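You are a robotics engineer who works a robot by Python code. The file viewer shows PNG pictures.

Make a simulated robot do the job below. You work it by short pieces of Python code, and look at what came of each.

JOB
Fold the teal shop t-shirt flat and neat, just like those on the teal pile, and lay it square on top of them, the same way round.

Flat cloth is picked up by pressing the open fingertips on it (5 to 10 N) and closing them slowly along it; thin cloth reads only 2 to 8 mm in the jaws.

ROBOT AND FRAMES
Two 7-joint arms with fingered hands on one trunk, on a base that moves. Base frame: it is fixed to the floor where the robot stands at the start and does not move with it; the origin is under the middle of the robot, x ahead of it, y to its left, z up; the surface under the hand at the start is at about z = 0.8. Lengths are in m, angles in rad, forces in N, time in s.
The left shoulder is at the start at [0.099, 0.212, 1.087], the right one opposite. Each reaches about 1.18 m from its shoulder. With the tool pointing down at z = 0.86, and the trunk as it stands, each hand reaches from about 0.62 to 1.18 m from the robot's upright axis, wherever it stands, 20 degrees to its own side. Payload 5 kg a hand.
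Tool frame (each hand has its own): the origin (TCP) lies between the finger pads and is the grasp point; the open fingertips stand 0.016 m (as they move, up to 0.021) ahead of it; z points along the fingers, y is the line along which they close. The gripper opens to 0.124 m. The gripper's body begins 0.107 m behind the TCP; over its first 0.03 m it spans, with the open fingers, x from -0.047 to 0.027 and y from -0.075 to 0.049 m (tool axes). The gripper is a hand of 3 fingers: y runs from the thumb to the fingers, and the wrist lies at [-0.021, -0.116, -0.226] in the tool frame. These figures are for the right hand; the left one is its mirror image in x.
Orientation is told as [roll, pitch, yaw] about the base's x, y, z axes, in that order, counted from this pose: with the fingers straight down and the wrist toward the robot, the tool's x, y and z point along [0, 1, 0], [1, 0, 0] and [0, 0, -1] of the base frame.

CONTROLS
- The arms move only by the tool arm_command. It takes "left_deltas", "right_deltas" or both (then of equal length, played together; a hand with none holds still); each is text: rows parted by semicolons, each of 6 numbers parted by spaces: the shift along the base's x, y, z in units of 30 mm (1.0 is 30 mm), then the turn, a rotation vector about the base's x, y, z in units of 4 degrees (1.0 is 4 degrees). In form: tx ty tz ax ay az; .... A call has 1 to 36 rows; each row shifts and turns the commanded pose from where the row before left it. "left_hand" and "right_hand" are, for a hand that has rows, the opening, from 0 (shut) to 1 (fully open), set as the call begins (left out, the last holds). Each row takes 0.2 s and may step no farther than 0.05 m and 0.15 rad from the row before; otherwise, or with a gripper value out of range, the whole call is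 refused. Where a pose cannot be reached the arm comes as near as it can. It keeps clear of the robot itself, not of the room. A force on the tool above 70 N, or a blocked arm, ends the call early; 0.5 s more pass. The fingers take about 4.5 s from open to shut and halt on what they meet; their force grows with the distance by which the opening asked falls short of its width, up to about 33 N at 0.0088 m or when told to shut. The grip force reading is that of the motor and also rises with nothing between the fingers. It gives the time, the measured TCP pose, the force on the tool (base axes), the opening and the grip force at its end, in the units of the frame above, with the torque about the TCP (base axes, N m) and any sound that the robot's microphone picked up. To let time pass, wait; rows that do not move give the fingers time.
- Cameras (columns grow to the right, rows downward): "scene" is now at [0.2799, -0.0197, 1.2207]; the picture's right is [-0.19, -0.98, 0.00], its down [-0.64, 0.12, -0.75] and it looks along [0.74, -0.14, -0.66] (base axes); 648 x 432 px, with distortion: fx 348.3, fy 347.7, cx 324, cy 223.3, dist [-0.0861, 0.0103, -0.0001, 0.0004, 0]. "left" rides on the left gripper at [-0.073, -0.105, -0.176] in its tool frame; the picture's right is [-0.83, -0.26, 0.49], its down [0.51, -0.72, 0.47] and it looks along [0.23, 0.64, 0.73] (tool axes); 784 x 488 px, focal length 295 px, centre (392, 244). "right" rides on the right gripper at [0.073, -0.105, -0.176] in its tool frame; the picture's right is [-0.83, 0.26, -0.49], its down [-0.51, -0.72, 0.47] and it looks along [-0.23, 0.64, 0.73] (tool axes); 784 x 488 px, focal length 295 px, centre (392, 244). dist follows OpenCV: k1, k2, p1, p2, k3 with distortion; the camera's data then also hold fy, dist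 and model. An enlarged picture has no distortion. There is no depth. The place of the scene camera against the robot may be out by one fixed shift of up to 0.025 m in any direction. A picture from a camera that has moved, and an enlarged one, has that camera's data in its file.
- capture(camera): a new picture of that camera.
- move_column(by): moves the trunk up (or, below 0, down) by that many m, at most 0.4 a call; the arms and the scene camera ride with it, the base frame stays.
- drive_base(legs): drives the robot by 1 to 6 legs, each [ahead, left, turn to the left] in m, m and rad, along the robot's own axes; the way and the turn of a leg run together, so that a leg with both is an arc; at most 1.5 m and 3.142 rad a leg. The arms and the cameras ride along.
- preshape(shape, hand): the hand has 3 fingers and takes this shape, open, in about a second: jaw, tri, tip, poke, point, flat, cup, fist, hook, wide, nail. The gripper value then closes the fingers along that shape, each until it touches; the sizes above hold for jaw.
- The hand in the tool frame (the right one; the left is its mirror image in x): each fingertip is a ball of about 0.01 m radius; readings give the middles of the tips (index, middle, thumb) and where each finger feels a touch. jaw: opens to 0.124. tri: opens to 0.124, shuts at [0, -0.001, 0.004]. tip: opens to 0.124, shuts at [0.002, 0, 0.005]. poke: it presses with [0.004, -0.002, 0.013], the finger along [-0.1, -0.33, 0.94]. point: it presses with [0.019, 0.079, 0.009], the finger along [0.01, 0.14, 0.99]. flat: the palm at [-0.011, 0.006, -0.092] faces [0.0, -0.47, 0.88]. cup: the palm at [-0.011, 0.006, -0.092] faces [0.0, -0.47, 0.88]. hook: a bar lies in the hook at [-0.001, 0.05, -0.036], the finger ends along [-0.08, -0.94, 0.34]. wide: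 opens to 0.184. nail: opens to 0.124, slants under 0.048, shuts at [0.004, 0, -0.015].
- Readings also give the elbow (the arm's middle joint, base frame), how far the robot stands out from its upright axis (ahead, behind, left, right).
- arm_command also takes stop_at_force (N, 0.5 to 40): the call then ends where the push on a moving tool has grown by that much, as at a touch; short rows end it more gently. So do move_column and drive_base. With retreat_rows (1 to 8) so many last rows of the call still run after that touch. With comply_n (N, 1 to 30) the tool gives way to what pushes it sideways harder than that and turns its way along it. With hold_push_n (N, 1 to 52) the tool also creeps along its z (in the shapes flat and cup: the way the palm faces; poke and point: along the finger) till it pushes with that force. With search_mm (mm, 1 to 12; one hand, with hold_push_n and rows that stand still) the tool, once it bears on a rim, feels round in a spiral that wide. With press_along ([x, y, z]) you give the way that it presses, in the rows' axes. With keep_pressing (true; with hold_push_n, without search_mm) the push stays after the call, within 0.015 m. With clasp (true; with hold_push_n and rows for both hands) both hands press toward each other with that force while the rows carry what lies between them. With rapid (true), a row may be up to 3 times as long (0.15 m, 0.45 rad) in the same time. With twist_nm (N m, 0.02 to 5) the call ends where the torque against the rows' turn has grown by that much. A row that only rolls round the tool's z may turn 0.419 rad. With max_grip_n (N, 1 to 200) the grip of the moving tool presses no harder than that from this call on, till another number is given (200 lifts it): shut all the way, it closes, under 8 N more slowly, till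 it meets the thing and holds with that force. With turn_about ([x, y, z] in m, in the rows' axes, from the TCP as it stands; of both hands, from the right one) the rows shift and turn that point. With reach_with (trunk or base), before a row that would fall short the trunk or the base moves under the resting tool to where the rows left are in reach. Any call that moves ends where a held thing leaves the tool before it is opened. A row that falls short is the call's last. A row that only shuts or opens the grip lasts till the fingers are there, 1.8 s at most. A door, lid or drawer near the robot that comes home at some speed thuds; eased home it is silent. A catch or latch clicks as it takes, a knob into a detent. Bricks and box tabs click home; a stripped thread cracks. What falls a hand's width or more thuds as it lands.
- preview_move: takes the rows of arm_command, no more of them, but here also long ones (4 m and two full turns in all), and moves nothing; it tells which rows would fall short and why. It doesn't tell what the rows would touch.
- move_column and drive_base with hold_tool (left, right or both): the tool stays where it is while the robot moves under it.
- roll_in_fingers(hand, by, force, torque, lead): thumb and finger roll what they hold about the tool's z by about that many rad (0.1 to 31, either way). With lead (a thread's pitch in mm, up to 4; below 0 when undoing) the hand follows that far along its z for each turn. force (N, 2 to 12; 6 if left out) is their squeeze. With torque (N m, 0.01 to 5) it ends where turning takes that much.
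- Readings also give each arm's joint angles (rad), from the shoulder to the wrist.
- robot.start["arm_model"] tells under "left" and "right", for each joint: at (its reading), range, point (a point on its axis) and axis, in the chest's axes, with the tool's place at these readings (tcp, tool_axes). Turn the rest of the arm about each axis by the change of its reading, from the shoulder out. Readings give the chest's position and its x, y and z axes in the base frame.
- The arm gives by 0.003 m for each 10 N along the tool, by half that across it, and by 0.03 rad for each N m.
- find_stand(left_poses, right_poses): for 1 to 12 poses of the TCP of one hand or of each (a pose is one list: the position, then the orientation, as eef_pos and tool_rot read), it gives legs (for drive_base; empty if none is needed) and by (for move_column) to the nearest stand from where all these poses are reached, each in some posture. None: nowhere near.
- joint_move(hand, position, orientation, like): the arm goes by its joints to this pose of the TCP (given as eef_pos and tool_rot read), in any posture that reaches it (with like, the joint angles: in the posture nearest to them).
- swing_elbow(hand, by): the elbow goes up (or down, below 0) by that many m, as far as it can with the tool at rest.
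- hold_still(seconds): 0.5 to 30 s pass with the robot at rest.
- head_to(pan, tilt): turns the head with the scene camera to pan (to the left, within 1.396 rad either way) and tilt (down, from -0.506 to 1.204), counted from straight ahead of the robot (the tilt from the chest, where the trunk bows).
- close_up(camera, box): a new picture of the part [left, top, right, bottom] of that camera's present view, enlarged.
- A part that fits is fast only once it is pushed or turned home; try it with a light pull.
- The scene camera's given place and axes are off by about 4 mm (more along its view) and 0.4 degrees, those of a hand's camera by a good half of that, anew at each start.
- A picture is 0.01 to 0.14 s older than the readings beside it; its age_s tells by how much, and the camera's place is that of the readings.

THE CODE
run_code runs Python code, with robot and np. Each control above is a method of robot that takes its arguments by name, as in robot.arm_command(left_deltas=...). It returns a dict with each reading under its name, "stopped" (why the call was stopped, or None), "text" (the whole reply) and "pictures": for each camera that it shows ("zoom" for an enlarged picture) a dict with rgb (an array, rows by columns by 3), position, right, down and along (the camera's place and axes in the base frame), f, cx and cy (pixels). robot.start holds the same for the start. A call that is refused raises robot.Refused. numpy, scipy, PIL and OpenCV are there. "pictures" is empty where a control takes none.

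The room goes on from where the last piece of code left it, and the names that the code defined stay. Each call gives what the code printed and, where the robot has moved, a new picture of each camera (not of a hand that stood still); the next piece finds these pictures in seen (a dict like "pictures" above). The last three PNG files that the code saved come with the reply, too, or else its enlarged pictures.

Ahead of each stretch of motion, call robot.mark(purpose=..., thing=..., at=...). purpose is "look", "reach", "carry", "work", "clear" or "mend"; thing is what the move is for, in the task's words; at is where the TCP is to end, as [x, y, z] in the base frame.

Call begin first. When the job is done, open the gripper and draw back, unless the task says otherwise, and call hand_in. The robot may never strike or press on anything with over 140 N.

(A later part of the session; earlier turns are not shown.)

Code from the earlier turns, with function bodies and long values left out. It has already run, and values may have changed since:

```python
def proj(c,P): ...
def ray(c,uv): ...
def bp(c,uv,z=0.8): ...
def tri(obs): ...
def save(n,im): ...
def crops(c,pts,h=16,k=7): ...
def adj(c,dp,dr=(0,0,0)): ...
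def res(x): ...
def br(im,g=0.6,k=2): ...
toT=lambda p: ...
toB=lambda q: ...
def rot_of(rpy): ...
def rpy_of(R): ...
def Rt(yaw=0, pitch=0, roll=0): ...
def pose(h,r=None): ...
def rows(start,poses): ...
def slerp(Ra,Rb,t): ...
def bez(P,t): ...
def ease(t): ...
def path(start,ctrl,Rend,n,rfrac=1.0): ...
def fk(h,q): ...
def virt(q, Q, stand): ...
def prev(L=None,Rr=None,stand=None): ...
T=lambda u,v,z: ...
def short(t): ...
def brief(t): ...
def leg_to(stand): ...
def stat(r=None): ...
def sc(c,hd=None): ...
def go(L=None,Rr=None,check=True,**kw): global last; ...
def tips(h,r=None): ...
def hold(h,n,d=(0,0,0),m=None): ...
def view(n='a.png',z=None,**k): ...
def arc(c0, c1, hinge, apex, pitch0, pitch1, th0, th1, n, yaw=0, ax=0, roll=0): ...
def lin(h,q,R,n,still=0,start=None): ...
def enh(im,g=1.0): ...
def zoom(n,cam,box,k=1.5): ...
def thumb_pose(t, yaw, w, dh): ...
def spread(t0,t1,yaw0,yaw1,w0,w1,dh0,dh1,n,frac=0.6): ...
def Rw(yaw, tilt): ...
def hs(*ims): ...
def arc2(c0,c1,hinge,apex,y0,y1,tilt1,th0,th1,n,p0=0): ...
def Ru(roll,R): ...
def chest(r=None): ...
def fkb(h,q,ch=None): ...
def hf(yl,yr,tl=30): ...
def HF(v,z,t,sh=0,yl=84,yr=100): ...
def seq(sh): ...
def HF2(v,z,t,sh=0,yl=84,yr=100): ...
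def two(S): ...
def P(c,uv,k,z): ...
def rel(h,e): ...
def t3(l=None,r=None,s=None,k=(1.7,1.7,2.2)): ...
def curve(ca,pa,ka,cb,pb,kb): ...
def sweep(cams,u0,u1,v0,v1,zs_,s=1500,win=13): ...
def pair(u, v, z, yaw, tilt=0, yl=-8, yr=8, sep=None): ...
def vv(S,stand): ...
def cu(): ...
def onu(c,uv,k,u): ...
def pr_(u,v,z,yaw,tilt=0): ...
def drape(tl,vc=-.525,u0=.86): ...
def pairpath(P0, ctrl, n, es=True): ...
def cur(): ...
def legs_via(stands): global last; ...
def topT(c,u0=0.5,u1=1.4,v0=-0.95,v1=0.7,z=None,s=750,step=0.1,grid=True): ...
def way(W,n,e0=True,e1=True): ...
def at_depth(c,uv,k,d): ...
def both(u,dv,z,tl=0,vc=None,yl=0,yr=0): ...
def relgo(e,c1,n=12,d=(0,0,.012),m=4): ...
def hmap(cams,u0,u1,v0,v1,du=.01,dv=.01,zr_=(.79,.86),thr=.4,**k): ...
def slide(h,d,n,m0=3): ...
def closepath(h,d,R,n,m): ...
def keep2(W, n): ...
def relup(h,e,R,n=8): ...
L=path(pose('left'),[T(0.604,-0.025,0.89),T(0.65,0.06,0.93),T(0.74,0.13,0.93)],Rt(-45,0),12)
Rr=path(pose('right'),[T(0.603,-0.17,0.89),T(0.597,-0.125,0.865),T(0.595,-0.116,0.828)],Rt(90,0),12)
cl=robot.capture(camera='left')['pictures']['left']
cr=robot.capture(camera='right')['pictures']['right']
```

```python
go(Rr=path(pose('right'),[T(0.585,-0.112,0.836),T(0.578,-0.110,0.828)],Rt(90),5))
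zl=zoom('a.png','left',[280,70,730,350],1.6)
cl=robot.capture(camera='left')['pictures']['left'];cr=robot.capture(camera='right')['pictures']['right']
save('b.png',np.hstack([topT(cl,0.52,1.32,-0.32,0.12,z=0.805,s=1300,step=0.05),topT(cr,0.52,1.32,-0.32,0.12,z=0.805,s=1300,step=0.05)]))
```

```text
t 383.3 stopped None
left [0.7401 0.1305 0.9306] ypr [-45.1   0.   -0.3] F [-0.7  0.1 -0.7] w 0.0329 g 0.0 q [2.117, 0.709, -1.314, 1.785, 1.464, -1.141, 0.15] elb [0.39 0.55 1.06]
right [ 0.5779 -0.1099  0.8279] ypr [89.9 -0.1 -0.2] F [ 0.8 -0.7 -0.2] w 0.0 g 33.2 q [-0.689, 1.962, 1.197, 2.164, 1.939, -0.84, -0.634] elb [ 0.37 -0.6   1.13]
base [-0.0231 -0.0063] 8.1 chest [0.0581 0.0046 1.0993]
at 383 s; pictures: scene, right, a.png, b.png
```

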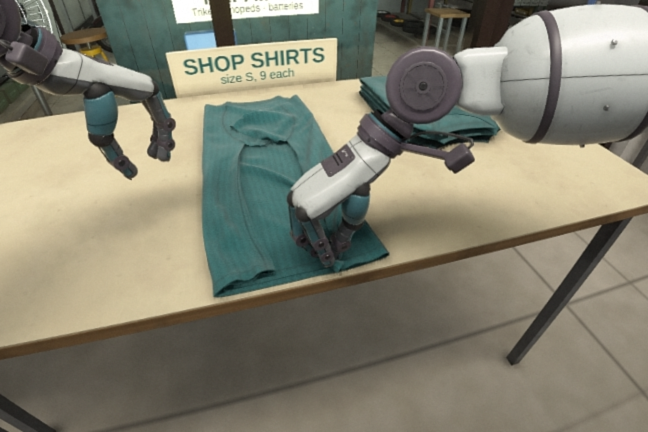

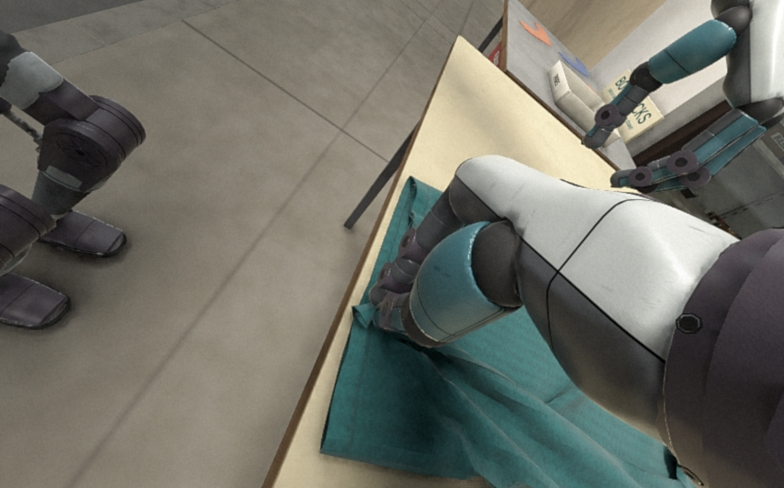

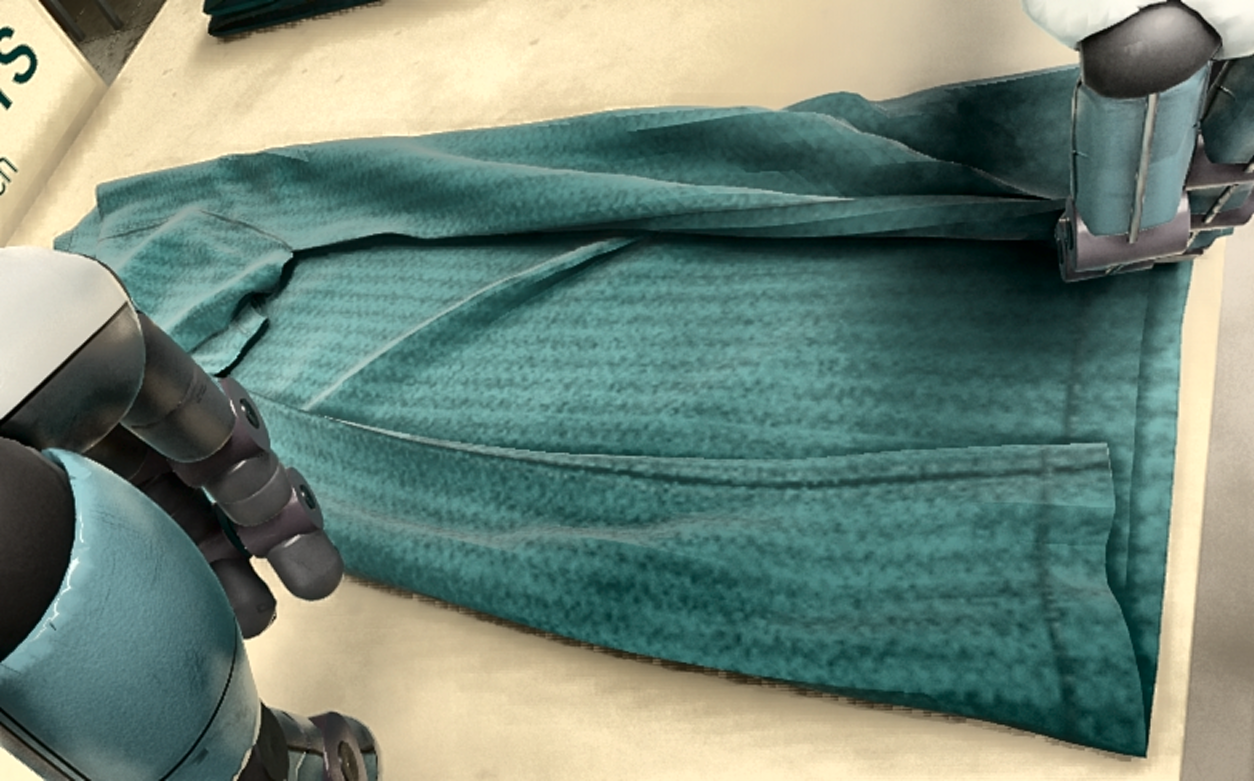

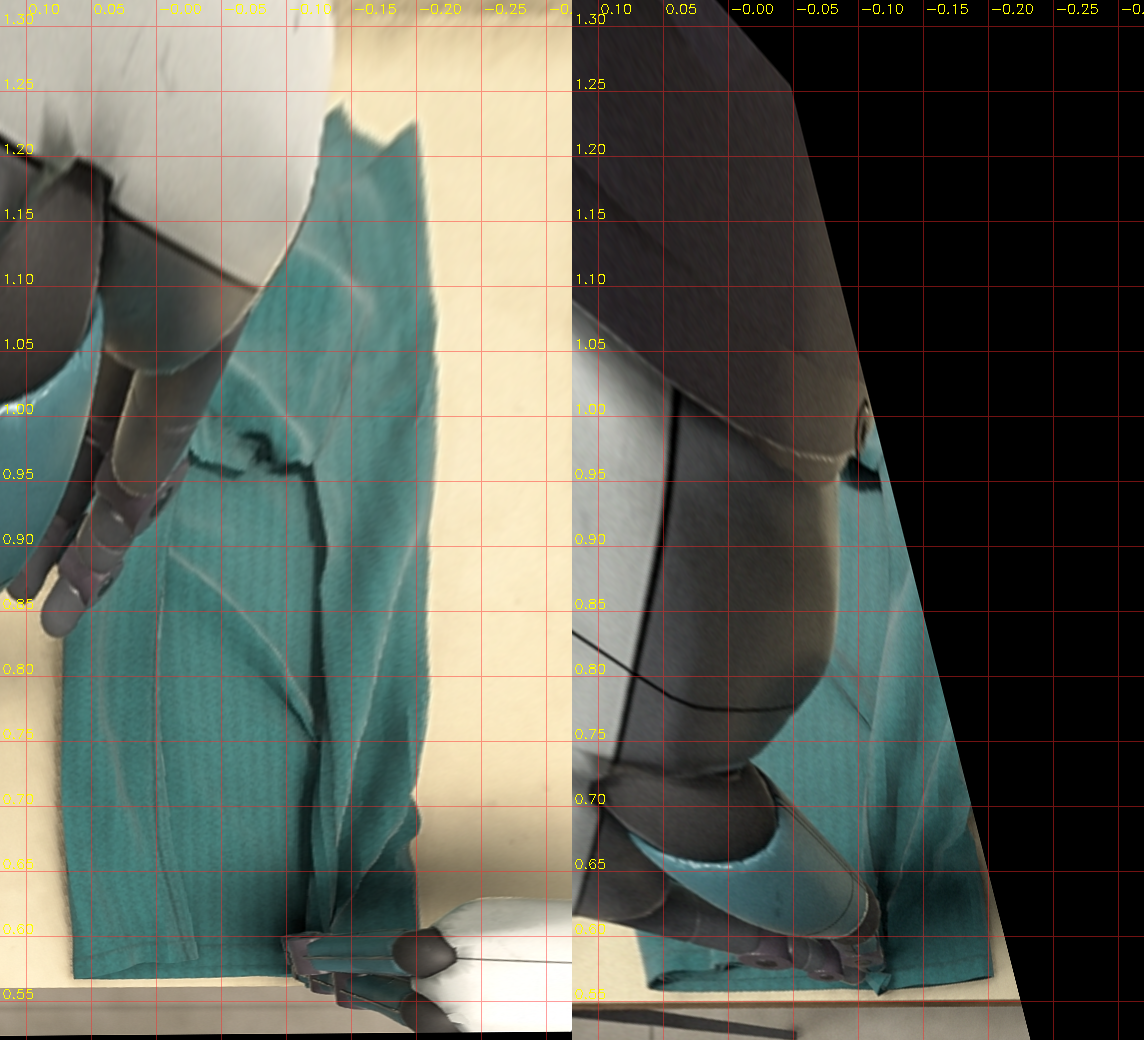

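```python
go(Rr=lin('right',T(0.590,-0.111,0.826),Rt(90),2))
robot.mark(purpose='clear',thing='right hem corner of the teal t-shirt',at=list(map(float,T(0.59,-0.10,0.838))))
go(Rr=hold('right',7,(0,0.010,0.012),5),right_hand=0.028/0.124)
zl=zoom('a.png','left',[280,70,730,350],1.6)
zr=zoom('b.png','right',[200,120,640,488],1.2)
```

```text
t 384.4 stopped None
left [0.7398 0.1305 0.9309] ypr [-45.1   0.   -0.3] F [-0.2  0.2 -0.6] w 0.0329 g 0.1 q [2.122, 0.709, -1.311, 1.785, 1.466, -1.145, 0.15] elb [0.39 0.55 1.06]
right [ 0.5897 -0.111   0.8259] ypr [90.   0.2  0.1] F [-0.2 -0.4  0.3] w 0.0 g 33.1 q [-0.696, 1.976, 1.211, 2.131, 1.957, -0.857, -0.653] elb [ 0.38 -0.59  1.13]
base [-0.0232 -0.0064] 8.1 chest [0.0582 0.0046 1.0967]
t 385.9 stopped None
left [0.7399 0.1304 0.9307] ypr [-45.1   0.   -0.3] F [-0.4  0.2 -0.7] w 0.0329 g 0.0 q [2.122, 0.709, -1.311, 1.785, 1.466, -1.145, 0.15] elb [0.39 0.55 1.06]
right [ 0.5904 -0.1011  0.8381] ypr [89.9  0.1  0. ] F [-0.1 -0.4 -0.3] w 0.0286 g 0.1 q [-0.679, 1.993, 1.216, 2.133, 1.963, -0.859, -0.627] elb [ 0.38 -0.59  1.13]
base [-0.0232 -0.0064] 8.1 chest [0.0584 0.0046 1.0966]
at 386 s; pictures: scene, right, a.png, b.png
```

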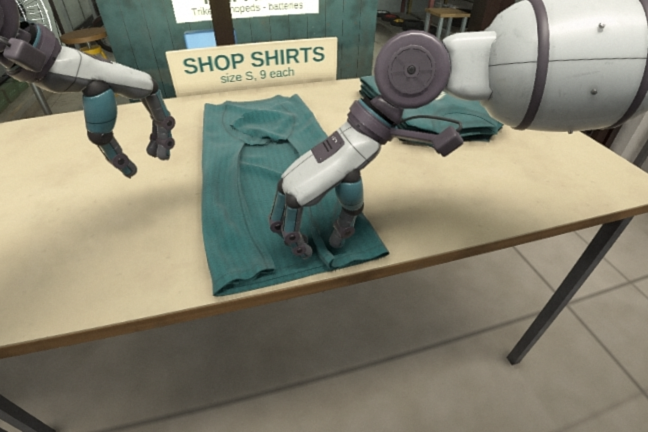

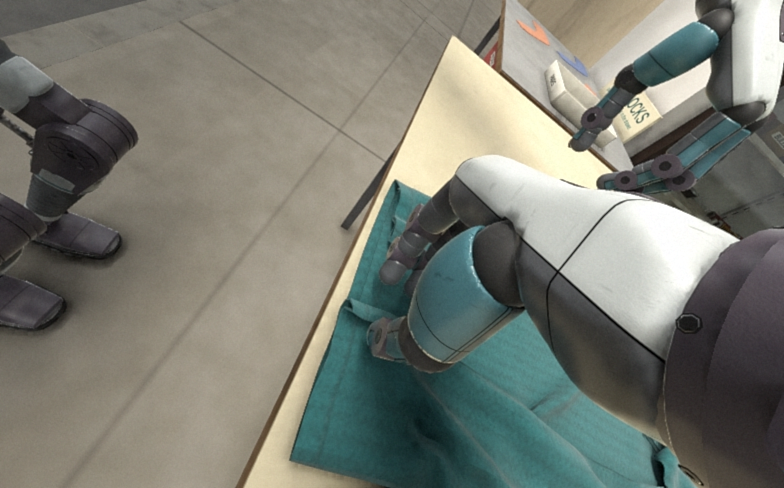

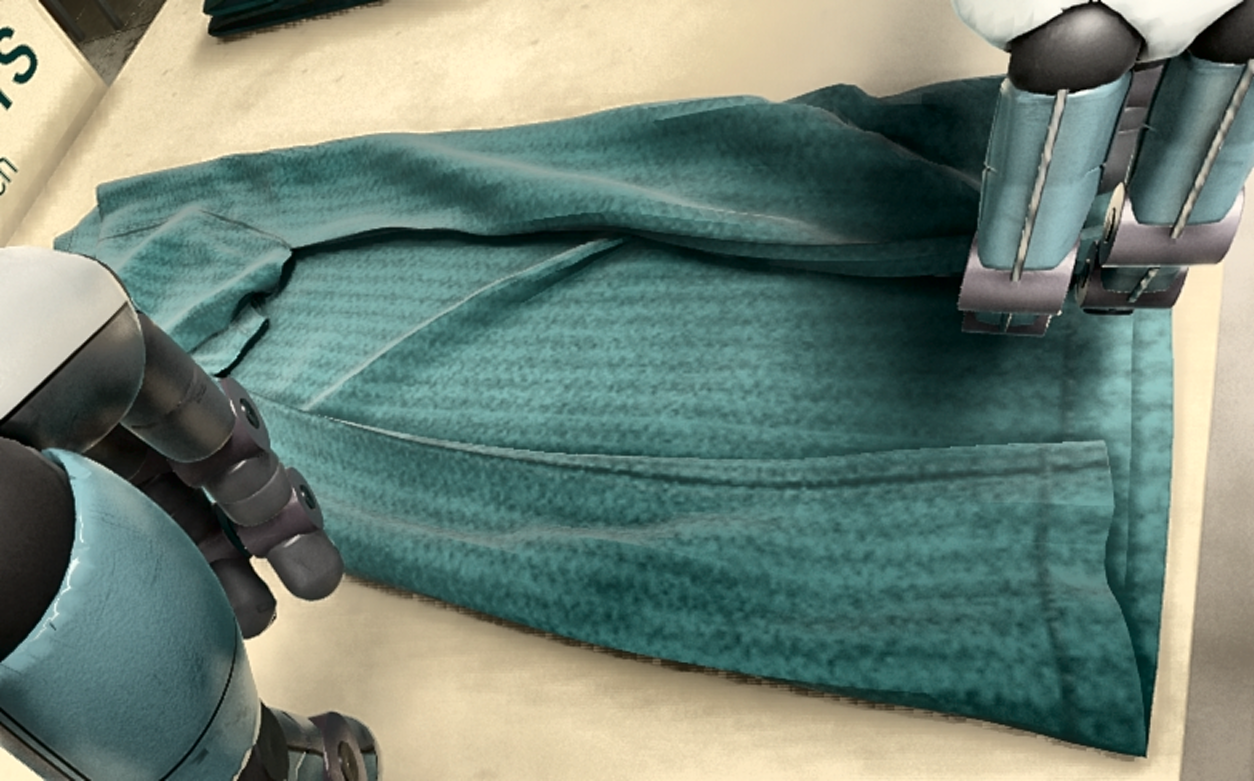

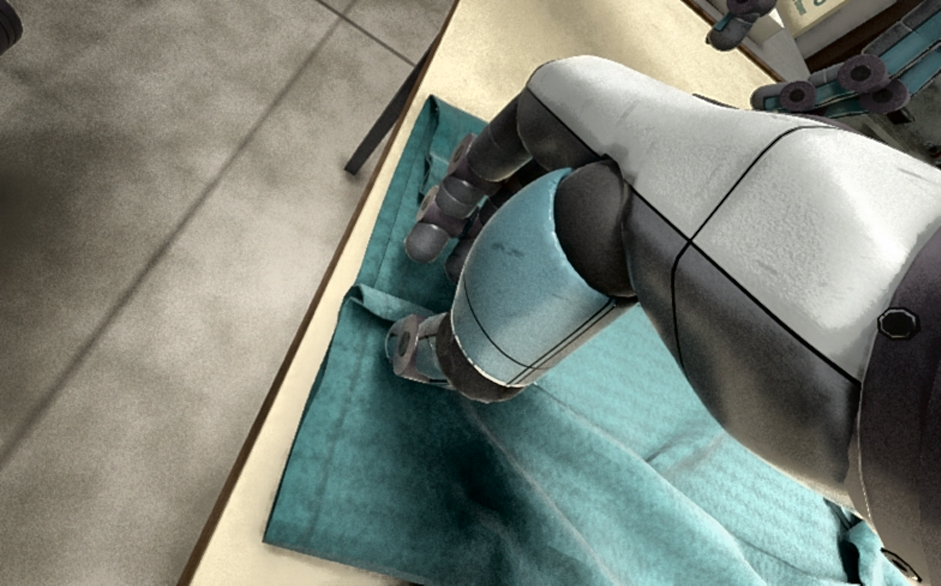

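```python
p0,Ra=pose('right')
Rr=[(T(0.586,-0.104,0.830),Ra),(T(0.584,-0.100,0.823),Ra),(T(0.584,-0.090,0.822),Ra),(T(0.584,-0.079,0.822),Ra),(T(0.584,-0.070,0.826),Ra)]
Rr+=path(Rr[-1],[T(0.586,-0.066,0.87),T(0.64,-0.15,0.94),T(0.76,-0.27,0.94)],Rt(45),12)
go(Rr=Rr)
zs=zoom('a.png','scene',[160,80,480,320],1.8)
view('b.png',u0=0.5,u1=1.35,v0=-0.35,v1=0.2,s=1200)
zr=zoom('c.png','right',[30,60,480,400],1.6)
```

```text
t 390.0 stopped None
left [0.7397 0.1304 0.931 ] ypr [-45.1   0.   -0.3] F [-0.4 -0.  -0.4] w 0.0329 g 0.2 q [2.114, 0.707, -1.309, 1.785, 1.463, -1.145, 0.15] elb [0.39 0.55 1.06]
right [ 0.7595 -0.2701  0.9397] ypr [45.3  0.   0. ] F [ 0.1 -0.2 -0.3] w 0.0286 g 0.0 q [-0.51, 1.88, 1.218, 1.833, 1.784, -0.953, -0.124] elb [ 0.33 -0.62  1.15]
base [-0.0233 -0.0063] 8.1 chest [0.0577 0.0046 1.0987]
at 390 s; pictures: scene, right, a.png, b.png, c.png
```

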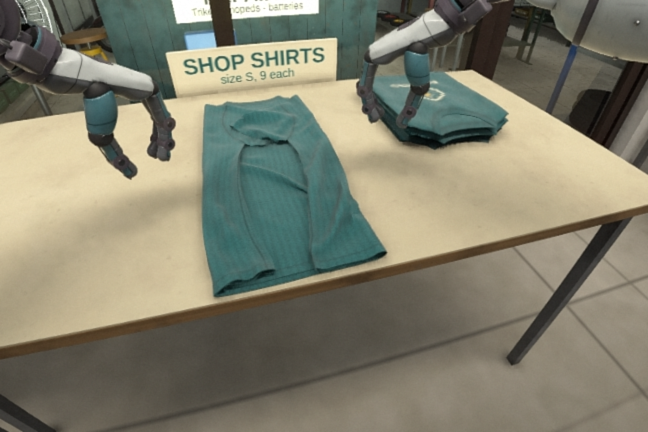

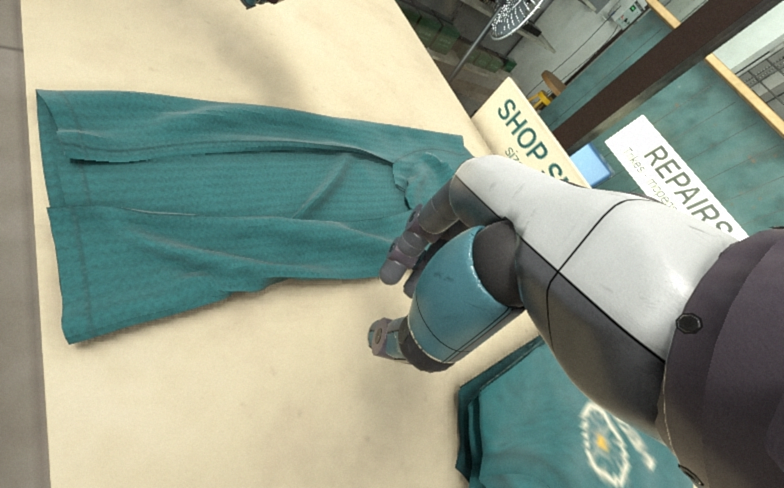

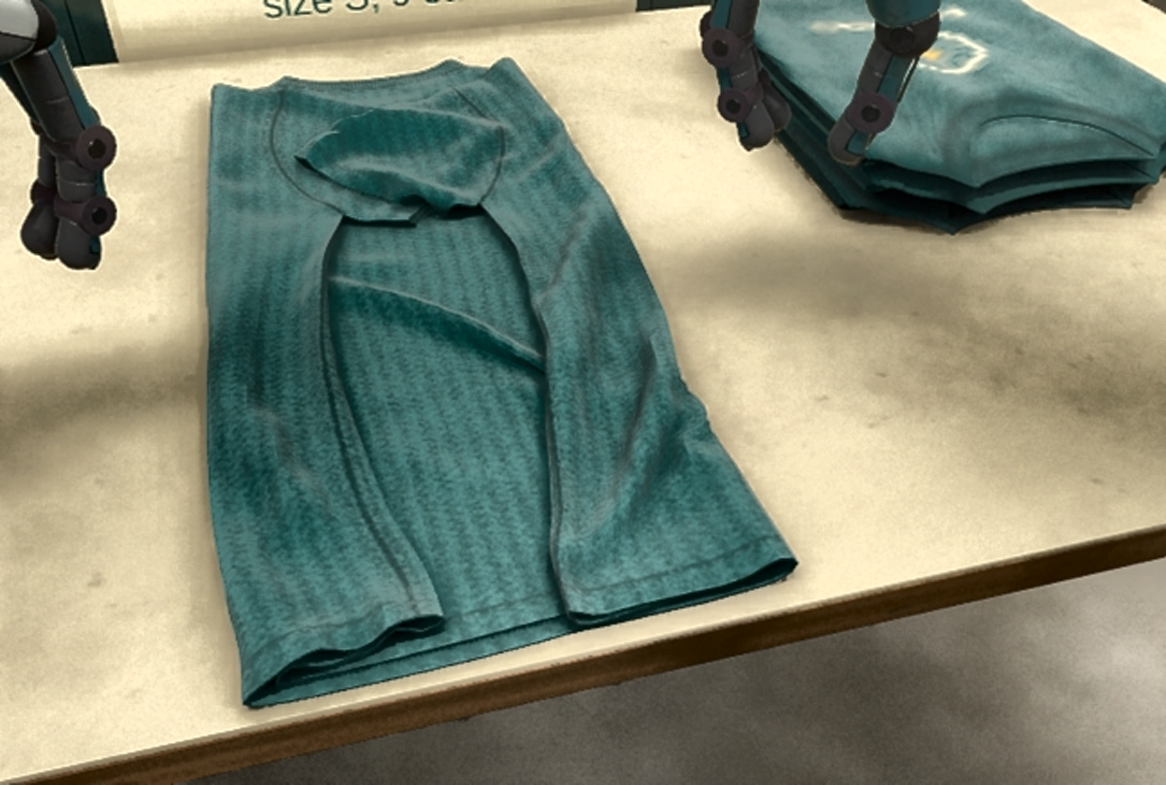

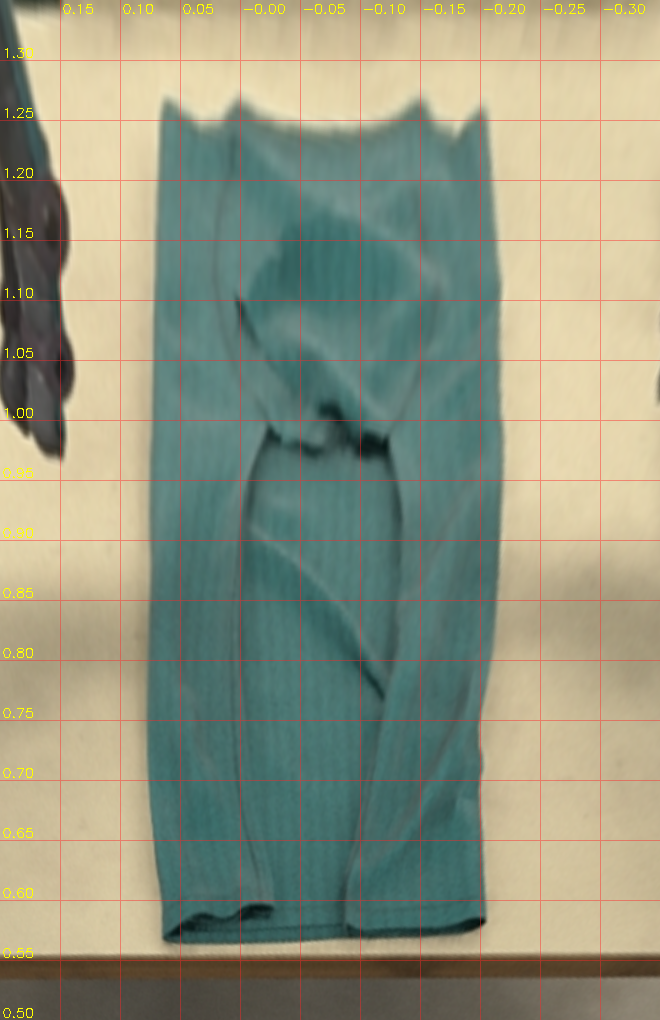

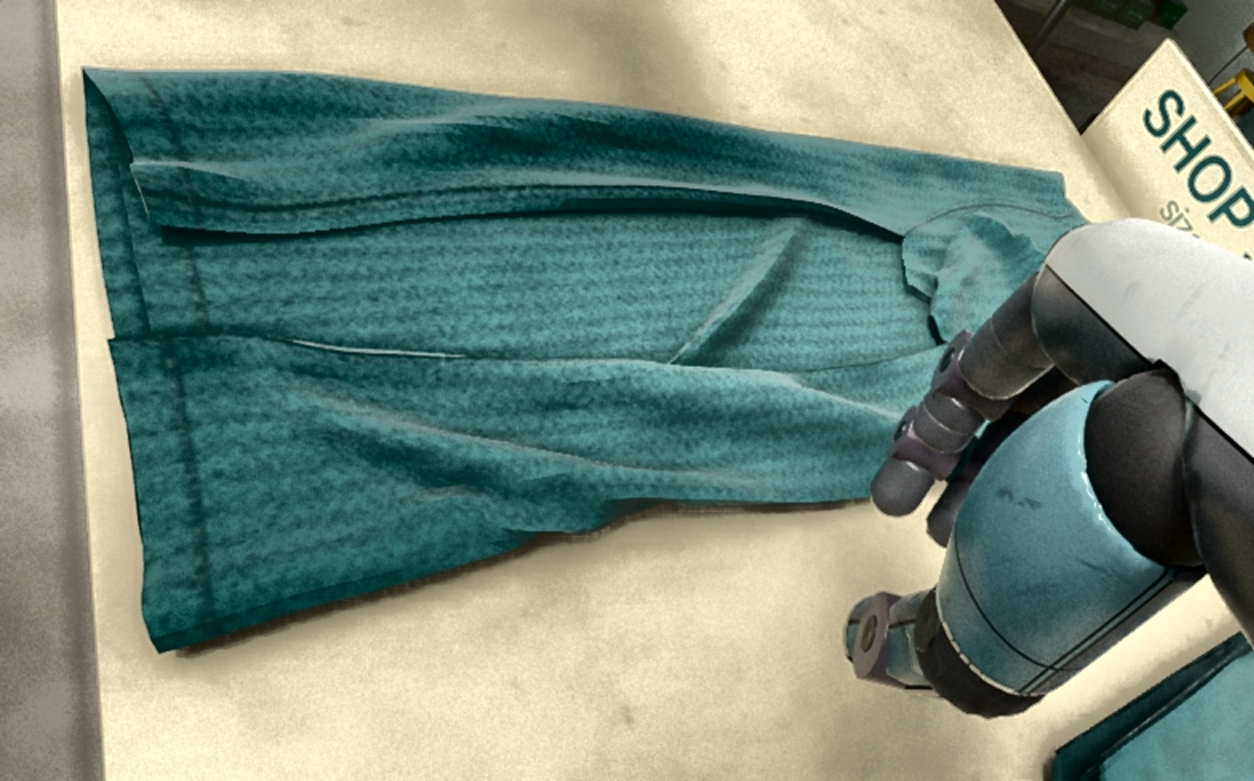

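```python
zl=zoom('a.png','left',[270,80,430,200],1.2)
zs=zoom('b.png','scene',[190,80,330,160],1.6)
zr=zoom('c.png','right',[380,100,500,220],1.2)
print(zl['rgb'].shape,zs['rgb'].shape,zr['rgb'].shape)
```

```text
(488, 784, 3) (436, 648, 3) (488, 784, 3)
at 390 s; pictures: a.png, b.png, c.png
```

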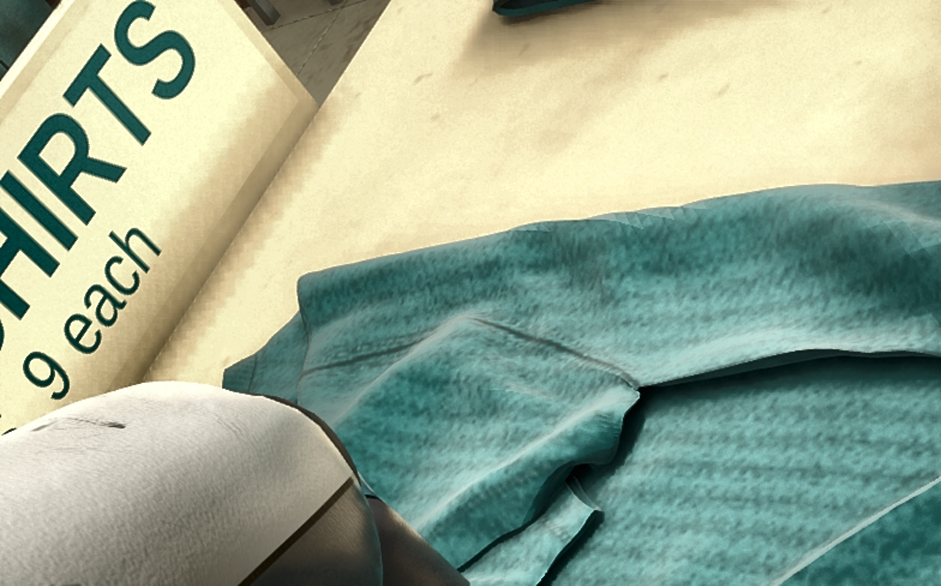

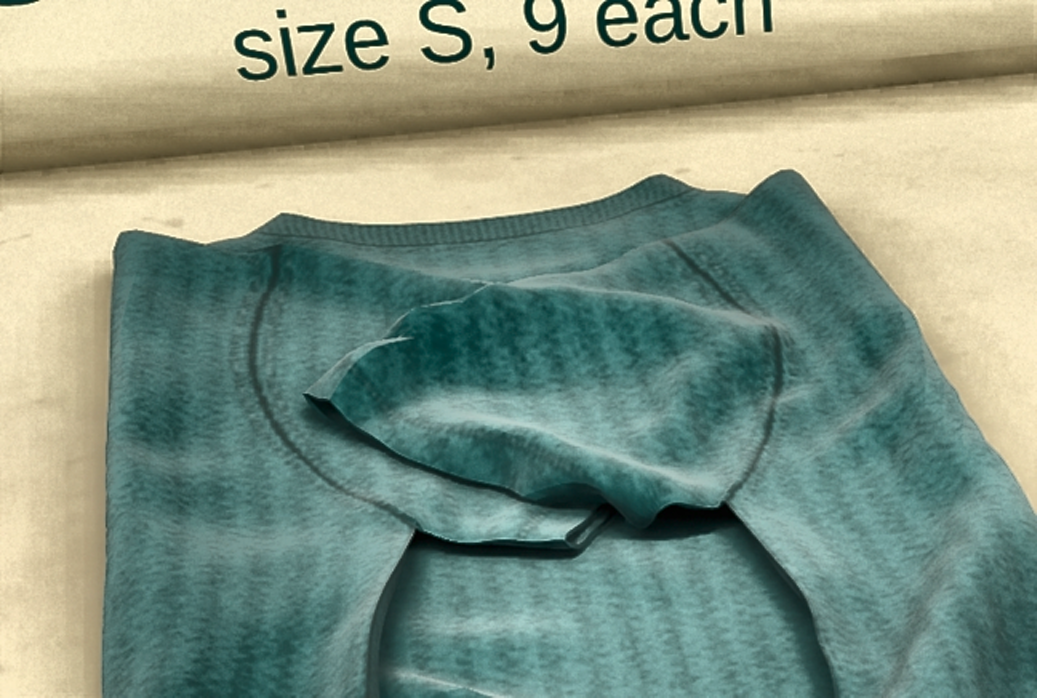

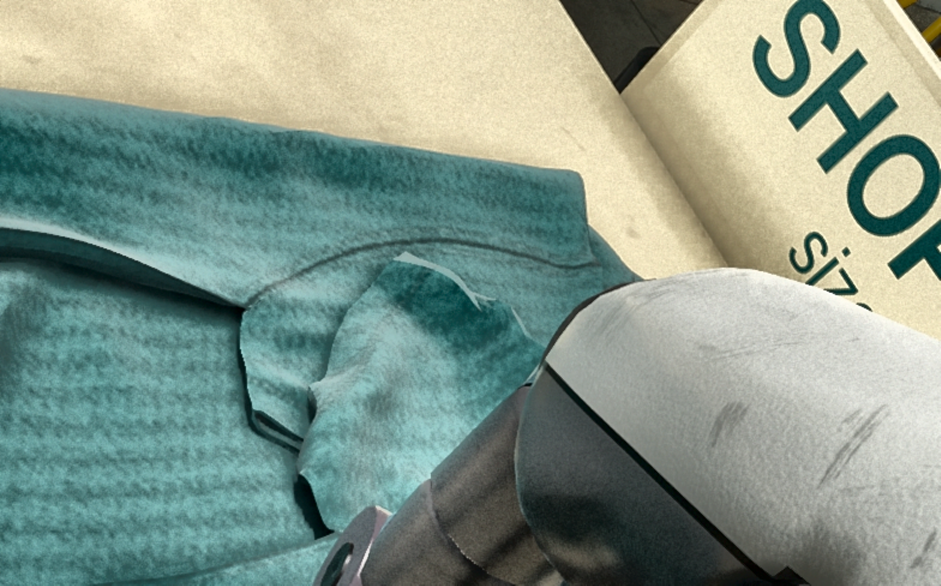

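```python
K=(1.2,1.2,1.6)
print('R sh corner',t3(l=(300,275),s=(790,170),k=K))
print('R neck tip',t3(l=(223,370),s=(660,175),k=K))
print('L sh corner',t3(r=(580,172),s=(125,232),k=K))
print('L armpit',t3(r=(243,308),s=(414,530),k=K))
print('R armpit',t3(l=(638,389),s=(724,502),k=K))
print('R sleeve tip',t3(r=(402,255),s=(305,395),k=K))
print('R armhole hump',t3(l=(470,316),s=(778,325),k=K))
print('L sh point',t3(r=(600,265),s=(277,250),k=K))
print('L neck tip',P(zs,(283,213),1.6,0.80),P(zs,(283,213),1.6,0.803),'scoop',P(zs,(470,223),1.6,0.80))
cl=robot.capture(camera='left')['pictures']['left'];cr=robot.capture(camera='right')['pictures']['right'];cs=sc(robot.capture(camera='scene')['pictures']['scene'])
save('a.png',np.vstack([topT(c,0.53,0.66,-0.26,0.12,z=0.803,s=2600,step=0.02) for c in (cl,cr,cs)]))
for yl,yr in((-10,8),(-15,15),(-20,20)):
    S=[((T(0.66,0.06,0.90),Rt(-30)),(T(0.66,-0.21,0.90),Rt(30))),((T(0.58,0.027,0.816),Rt(yl)),(T(0.583,-0.168,0.816),Rt(yr)))]
    print(yl,yr,brief(prev(*two(S))))
```

```text
R sh corner (array([ 1.2173, -0.1958,  0.81  ]), array([0.002, 0.002]))
R neck tip (array([ 1.2561, -0.1495,  0.7982]), array([0.0021, 0.0021]))
L sh corner (array([1.2134, 0.058 , 0.816 ]), array([0.0004, 0.0004]))
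L armpit (array([ 0.9709, -0.023 ,  0.8087]), array([0.0007, 0.0007]))
R armpit (array([ 0.9628, -0.119 ,  0.8083]), array([0.0012, 0.0012]))
R sleeve tip (array([1.0636, 0.0028, 0.8132]), array([0.0012, 0.0012]))
R armhole hump (array([ 1.076 , -0.1605,  0.8108]), array([0.003, 0.003]))
L sh point (array([1.1925, 0.0045, 0.8117]), array([0.0003, 0.0003]))
L neck tip [1.2579 0.0003 0.8   ] [1.2502 0.0003 0.803 ] scoop [ 1.2286 -0.0697  0.8   ]
-10 8 OK
-15 15 OK
-20 20 OK
at 390 s; pictures: scene, a.png
```

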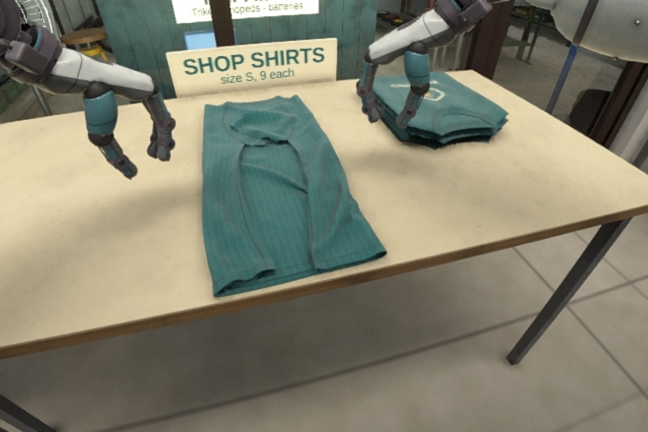

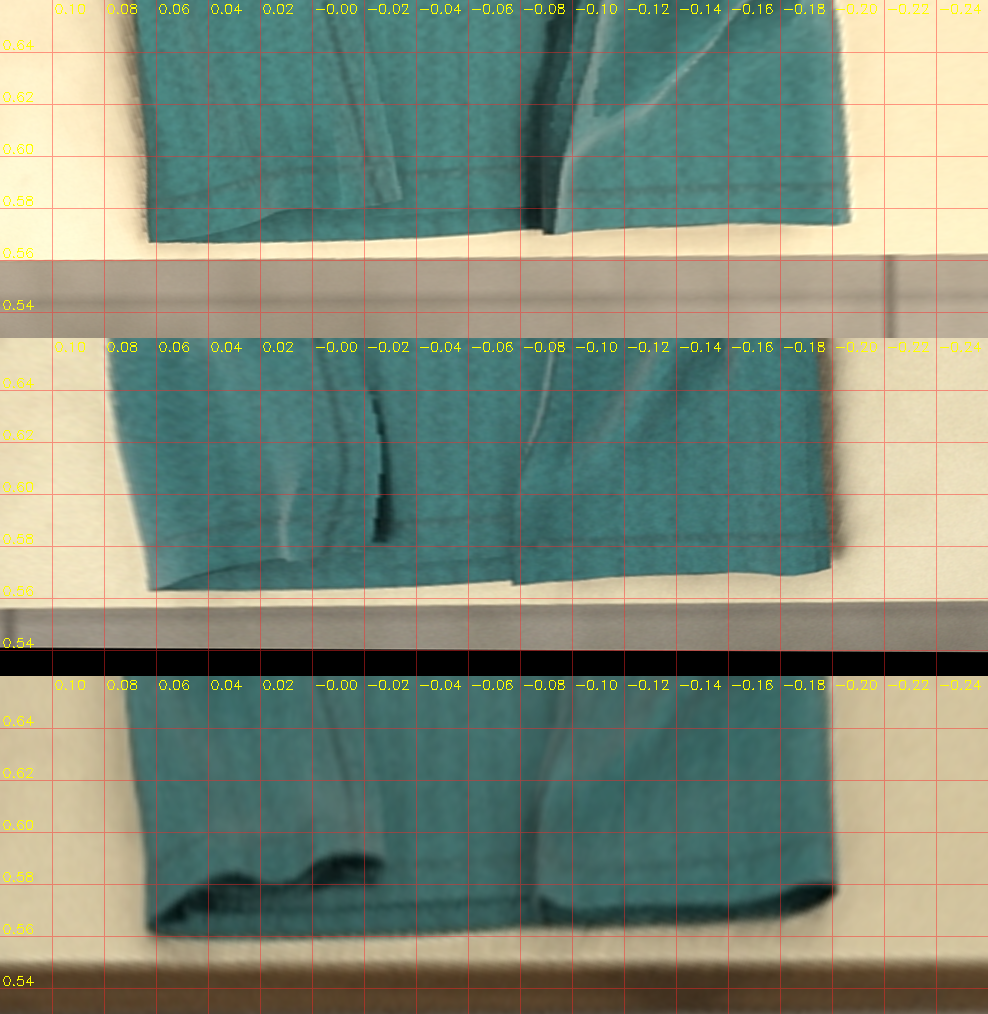

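```python
robot.mark(purpose='reach',thing='hem of the teal t-shirt',at=list(map(float,T(0.583,-0.160,0.82))))
L=path(pose('left'),[T(0.64,0.07,0.93),T(0.580,0.023,0.89),T(0.580,0.023,0.86),T(0.580,0.023,0.826)],Rt(-10,-1.5),12)
Rr=path(pose('right'),[T(0.65,-0.21,0.94),T(0.583,-0.160,0.89),T(0.583,-0.160,0.86),T(0.583,-0.160,0.826)],Rt(10,-1.5),12)
go(L,Rr,left_hand=0.025/0.124,right_hand=0.023/0.124)
print(tips('left'),tips('right'))
zl=zoom('b.png','left',[280,180,540,420],1.2)
zr=zoom('c.png','right',[260,180,520,420],1.2)
zs=zoom('a.png','scene',[180,180,420,320],1.6)
```

```text
t 392.9 stopped None
left [0.5798 0.0226 0.8259] ypr [-10.   -1.4  -0.1] F [-0.3  0.1 -0.7] w 0.0233 g 0.0 q [2.014, 0.581, -1.48, 2.286, 0.787, -1.524, 1.363] elb [0.42 0.5  1.01]
right [ 0.5834 -0.1598  0.8258] ypr [ 9.8 -1.5  0.1] F [-0.1 -0.4 -0.2] w 0.0216 g 0.0 q [-0.607, 1.89, 1.089, 2.485, 0.834, -1.189, 1.379] elb [ 0.34 -0.62  1.13]
base [-0.0232 -0.0064] 8.1 chest [0.0579 0.0046 1.0988]
[[0.5996 0.0099 0.8205]
 [0.6041 0.0337 0.8216]
 [0.5556 0.0259 0.8214]] [[ 0.6021 -0.1477  0.8216]
 [ 0.6069 -0.1717  0.8214]
 [ 0.5622 -0.1635  0.8206]]
at 393 s; pictures: scene, right, left, b.png, c.png, a.png
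```

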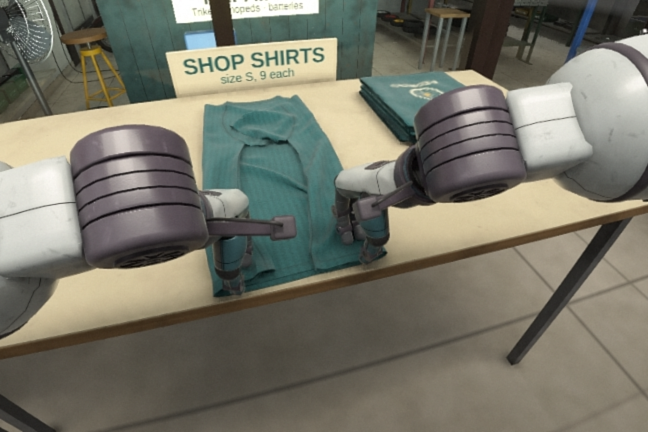

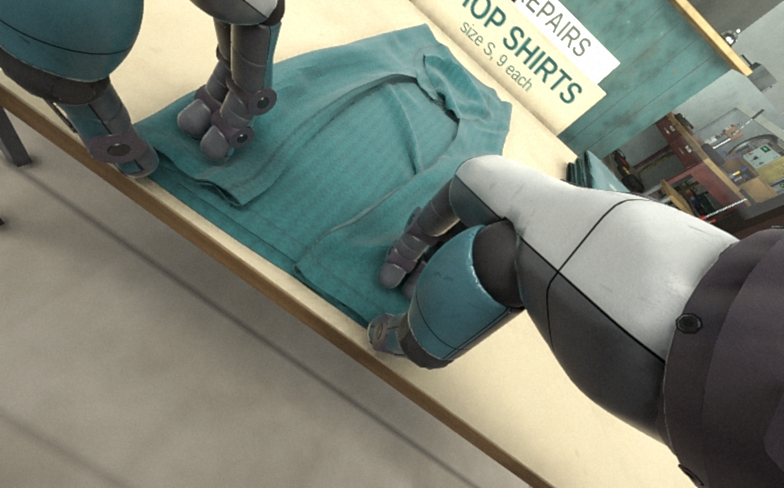

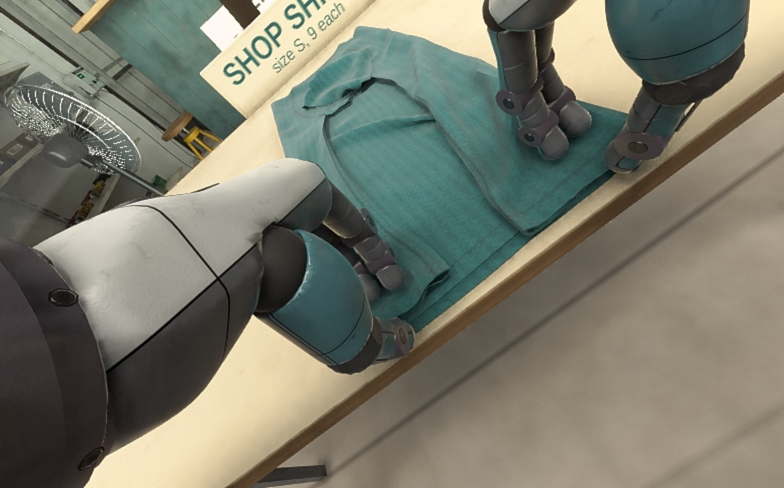

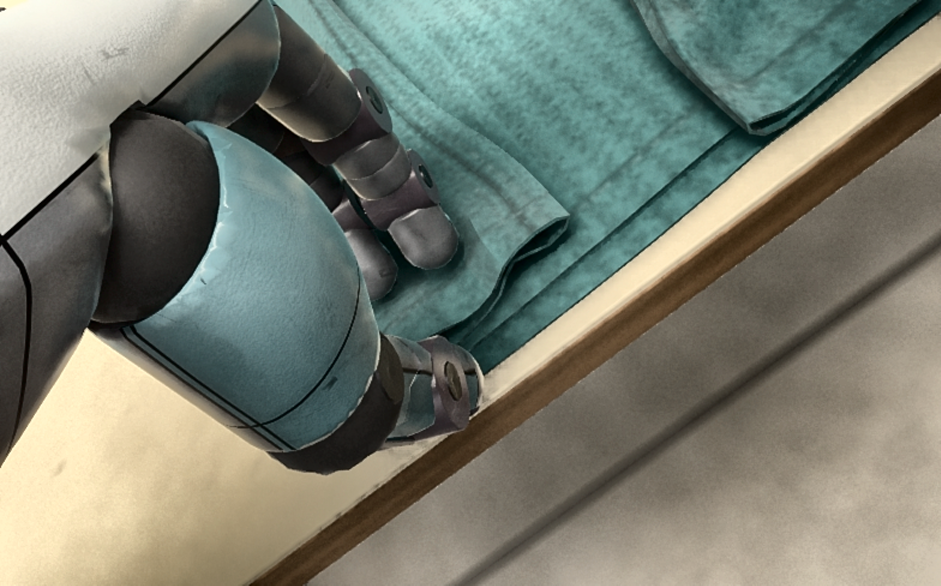

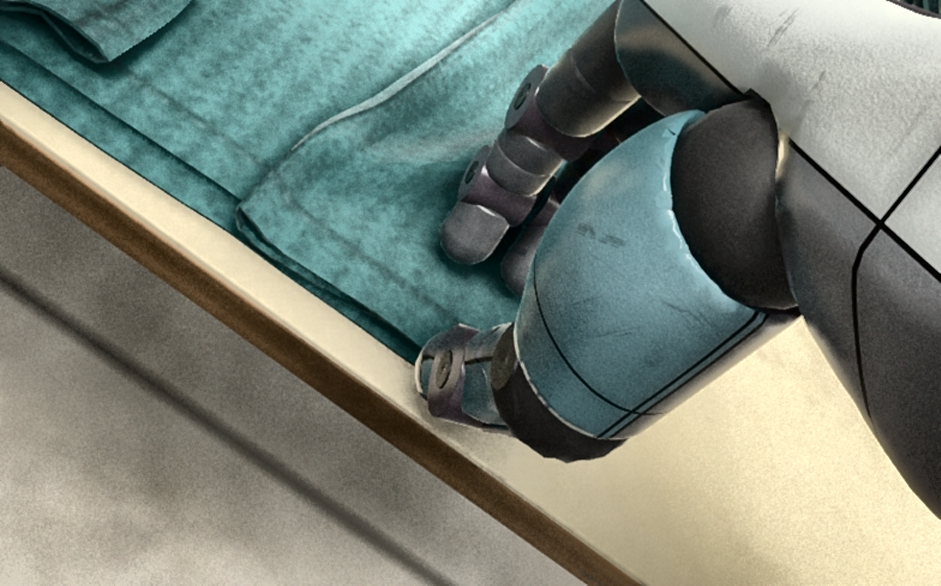

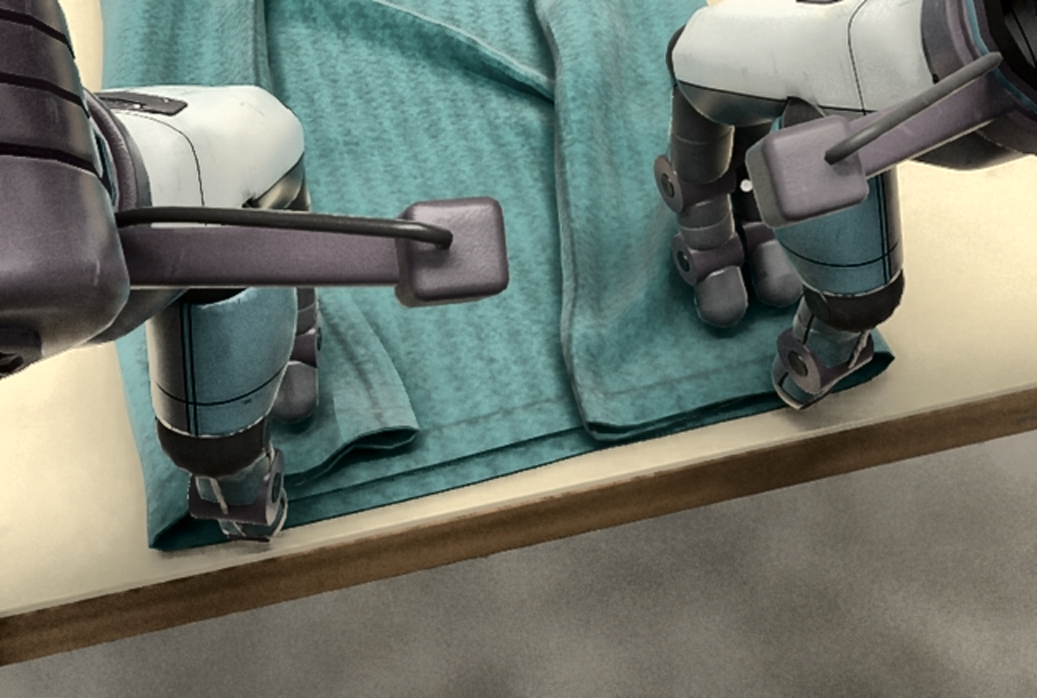

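```python
go(hold('left',5,(0.002,0,-0.007),2),hold('right',5,(0,0,-0.007),2),hold_push_n=6)
go(hold('left',8),hold('right',8),left_hand=0,right_hand=0,hold_push_n=6)
zl=zoom('b.png','left',[280,100,700,420],1.4)
zr=zoom('c.png','right',[80,100,500,420],1.4)
```

```text
t 394.4 stopped None
left [0.5817 0.0224 0.8154] ypr [-10.1  -1.8  -0.1] F [-1.  -0.3  6.8] w 0.023 g 0.0 q [1.995, 0.581, -1.491, 2.281, 0.756, -1.513, 1.361] elb [0.42 0.51 1.  ]
right [ 0.5835 -0.1594  0.8169] ypr [ 9.8 -1.9 -0. ] F [ 0.4 -0.8  5.5] w 0.0235 g 0.1 q [-0.621, 1.894, 1.073, 2.485, 0.798, -1.178, 1.395] elb [ 0.34 -0.62  1.13]
base [-0.0232 -0.0064] 8.1 chest [0.057  0.0046 1.0989]
t 397.8 stopped None
left [0.5817 0.0225 0.8159] ypr [-10.   -1.9   0. ] F [ 0.2 -0.   5.8] w 0.0 g 33.6 q [1.995, 0.581, -1.489, 2.281, 0.756, -1.517, 1.361] elb [0.42 0.5  1.  ]
right [ 0.5836 -0.1595  0.817 ] ypr [ 9.8 -1.7  0. ] F [ 1.  -1.1  5.6] w 0.0 g 32.7 q [-0.62, 1.894, 1.073, 2.484, 0.801, -1.178, 1.393] elb [ 0.34 -0.62  1.13]
base [-0.0231 -0.0063] 8.1 chest [0.0572 0.0046 1.0989]
at 399 s; pictures: scene, right, left, b.png, c.png
```

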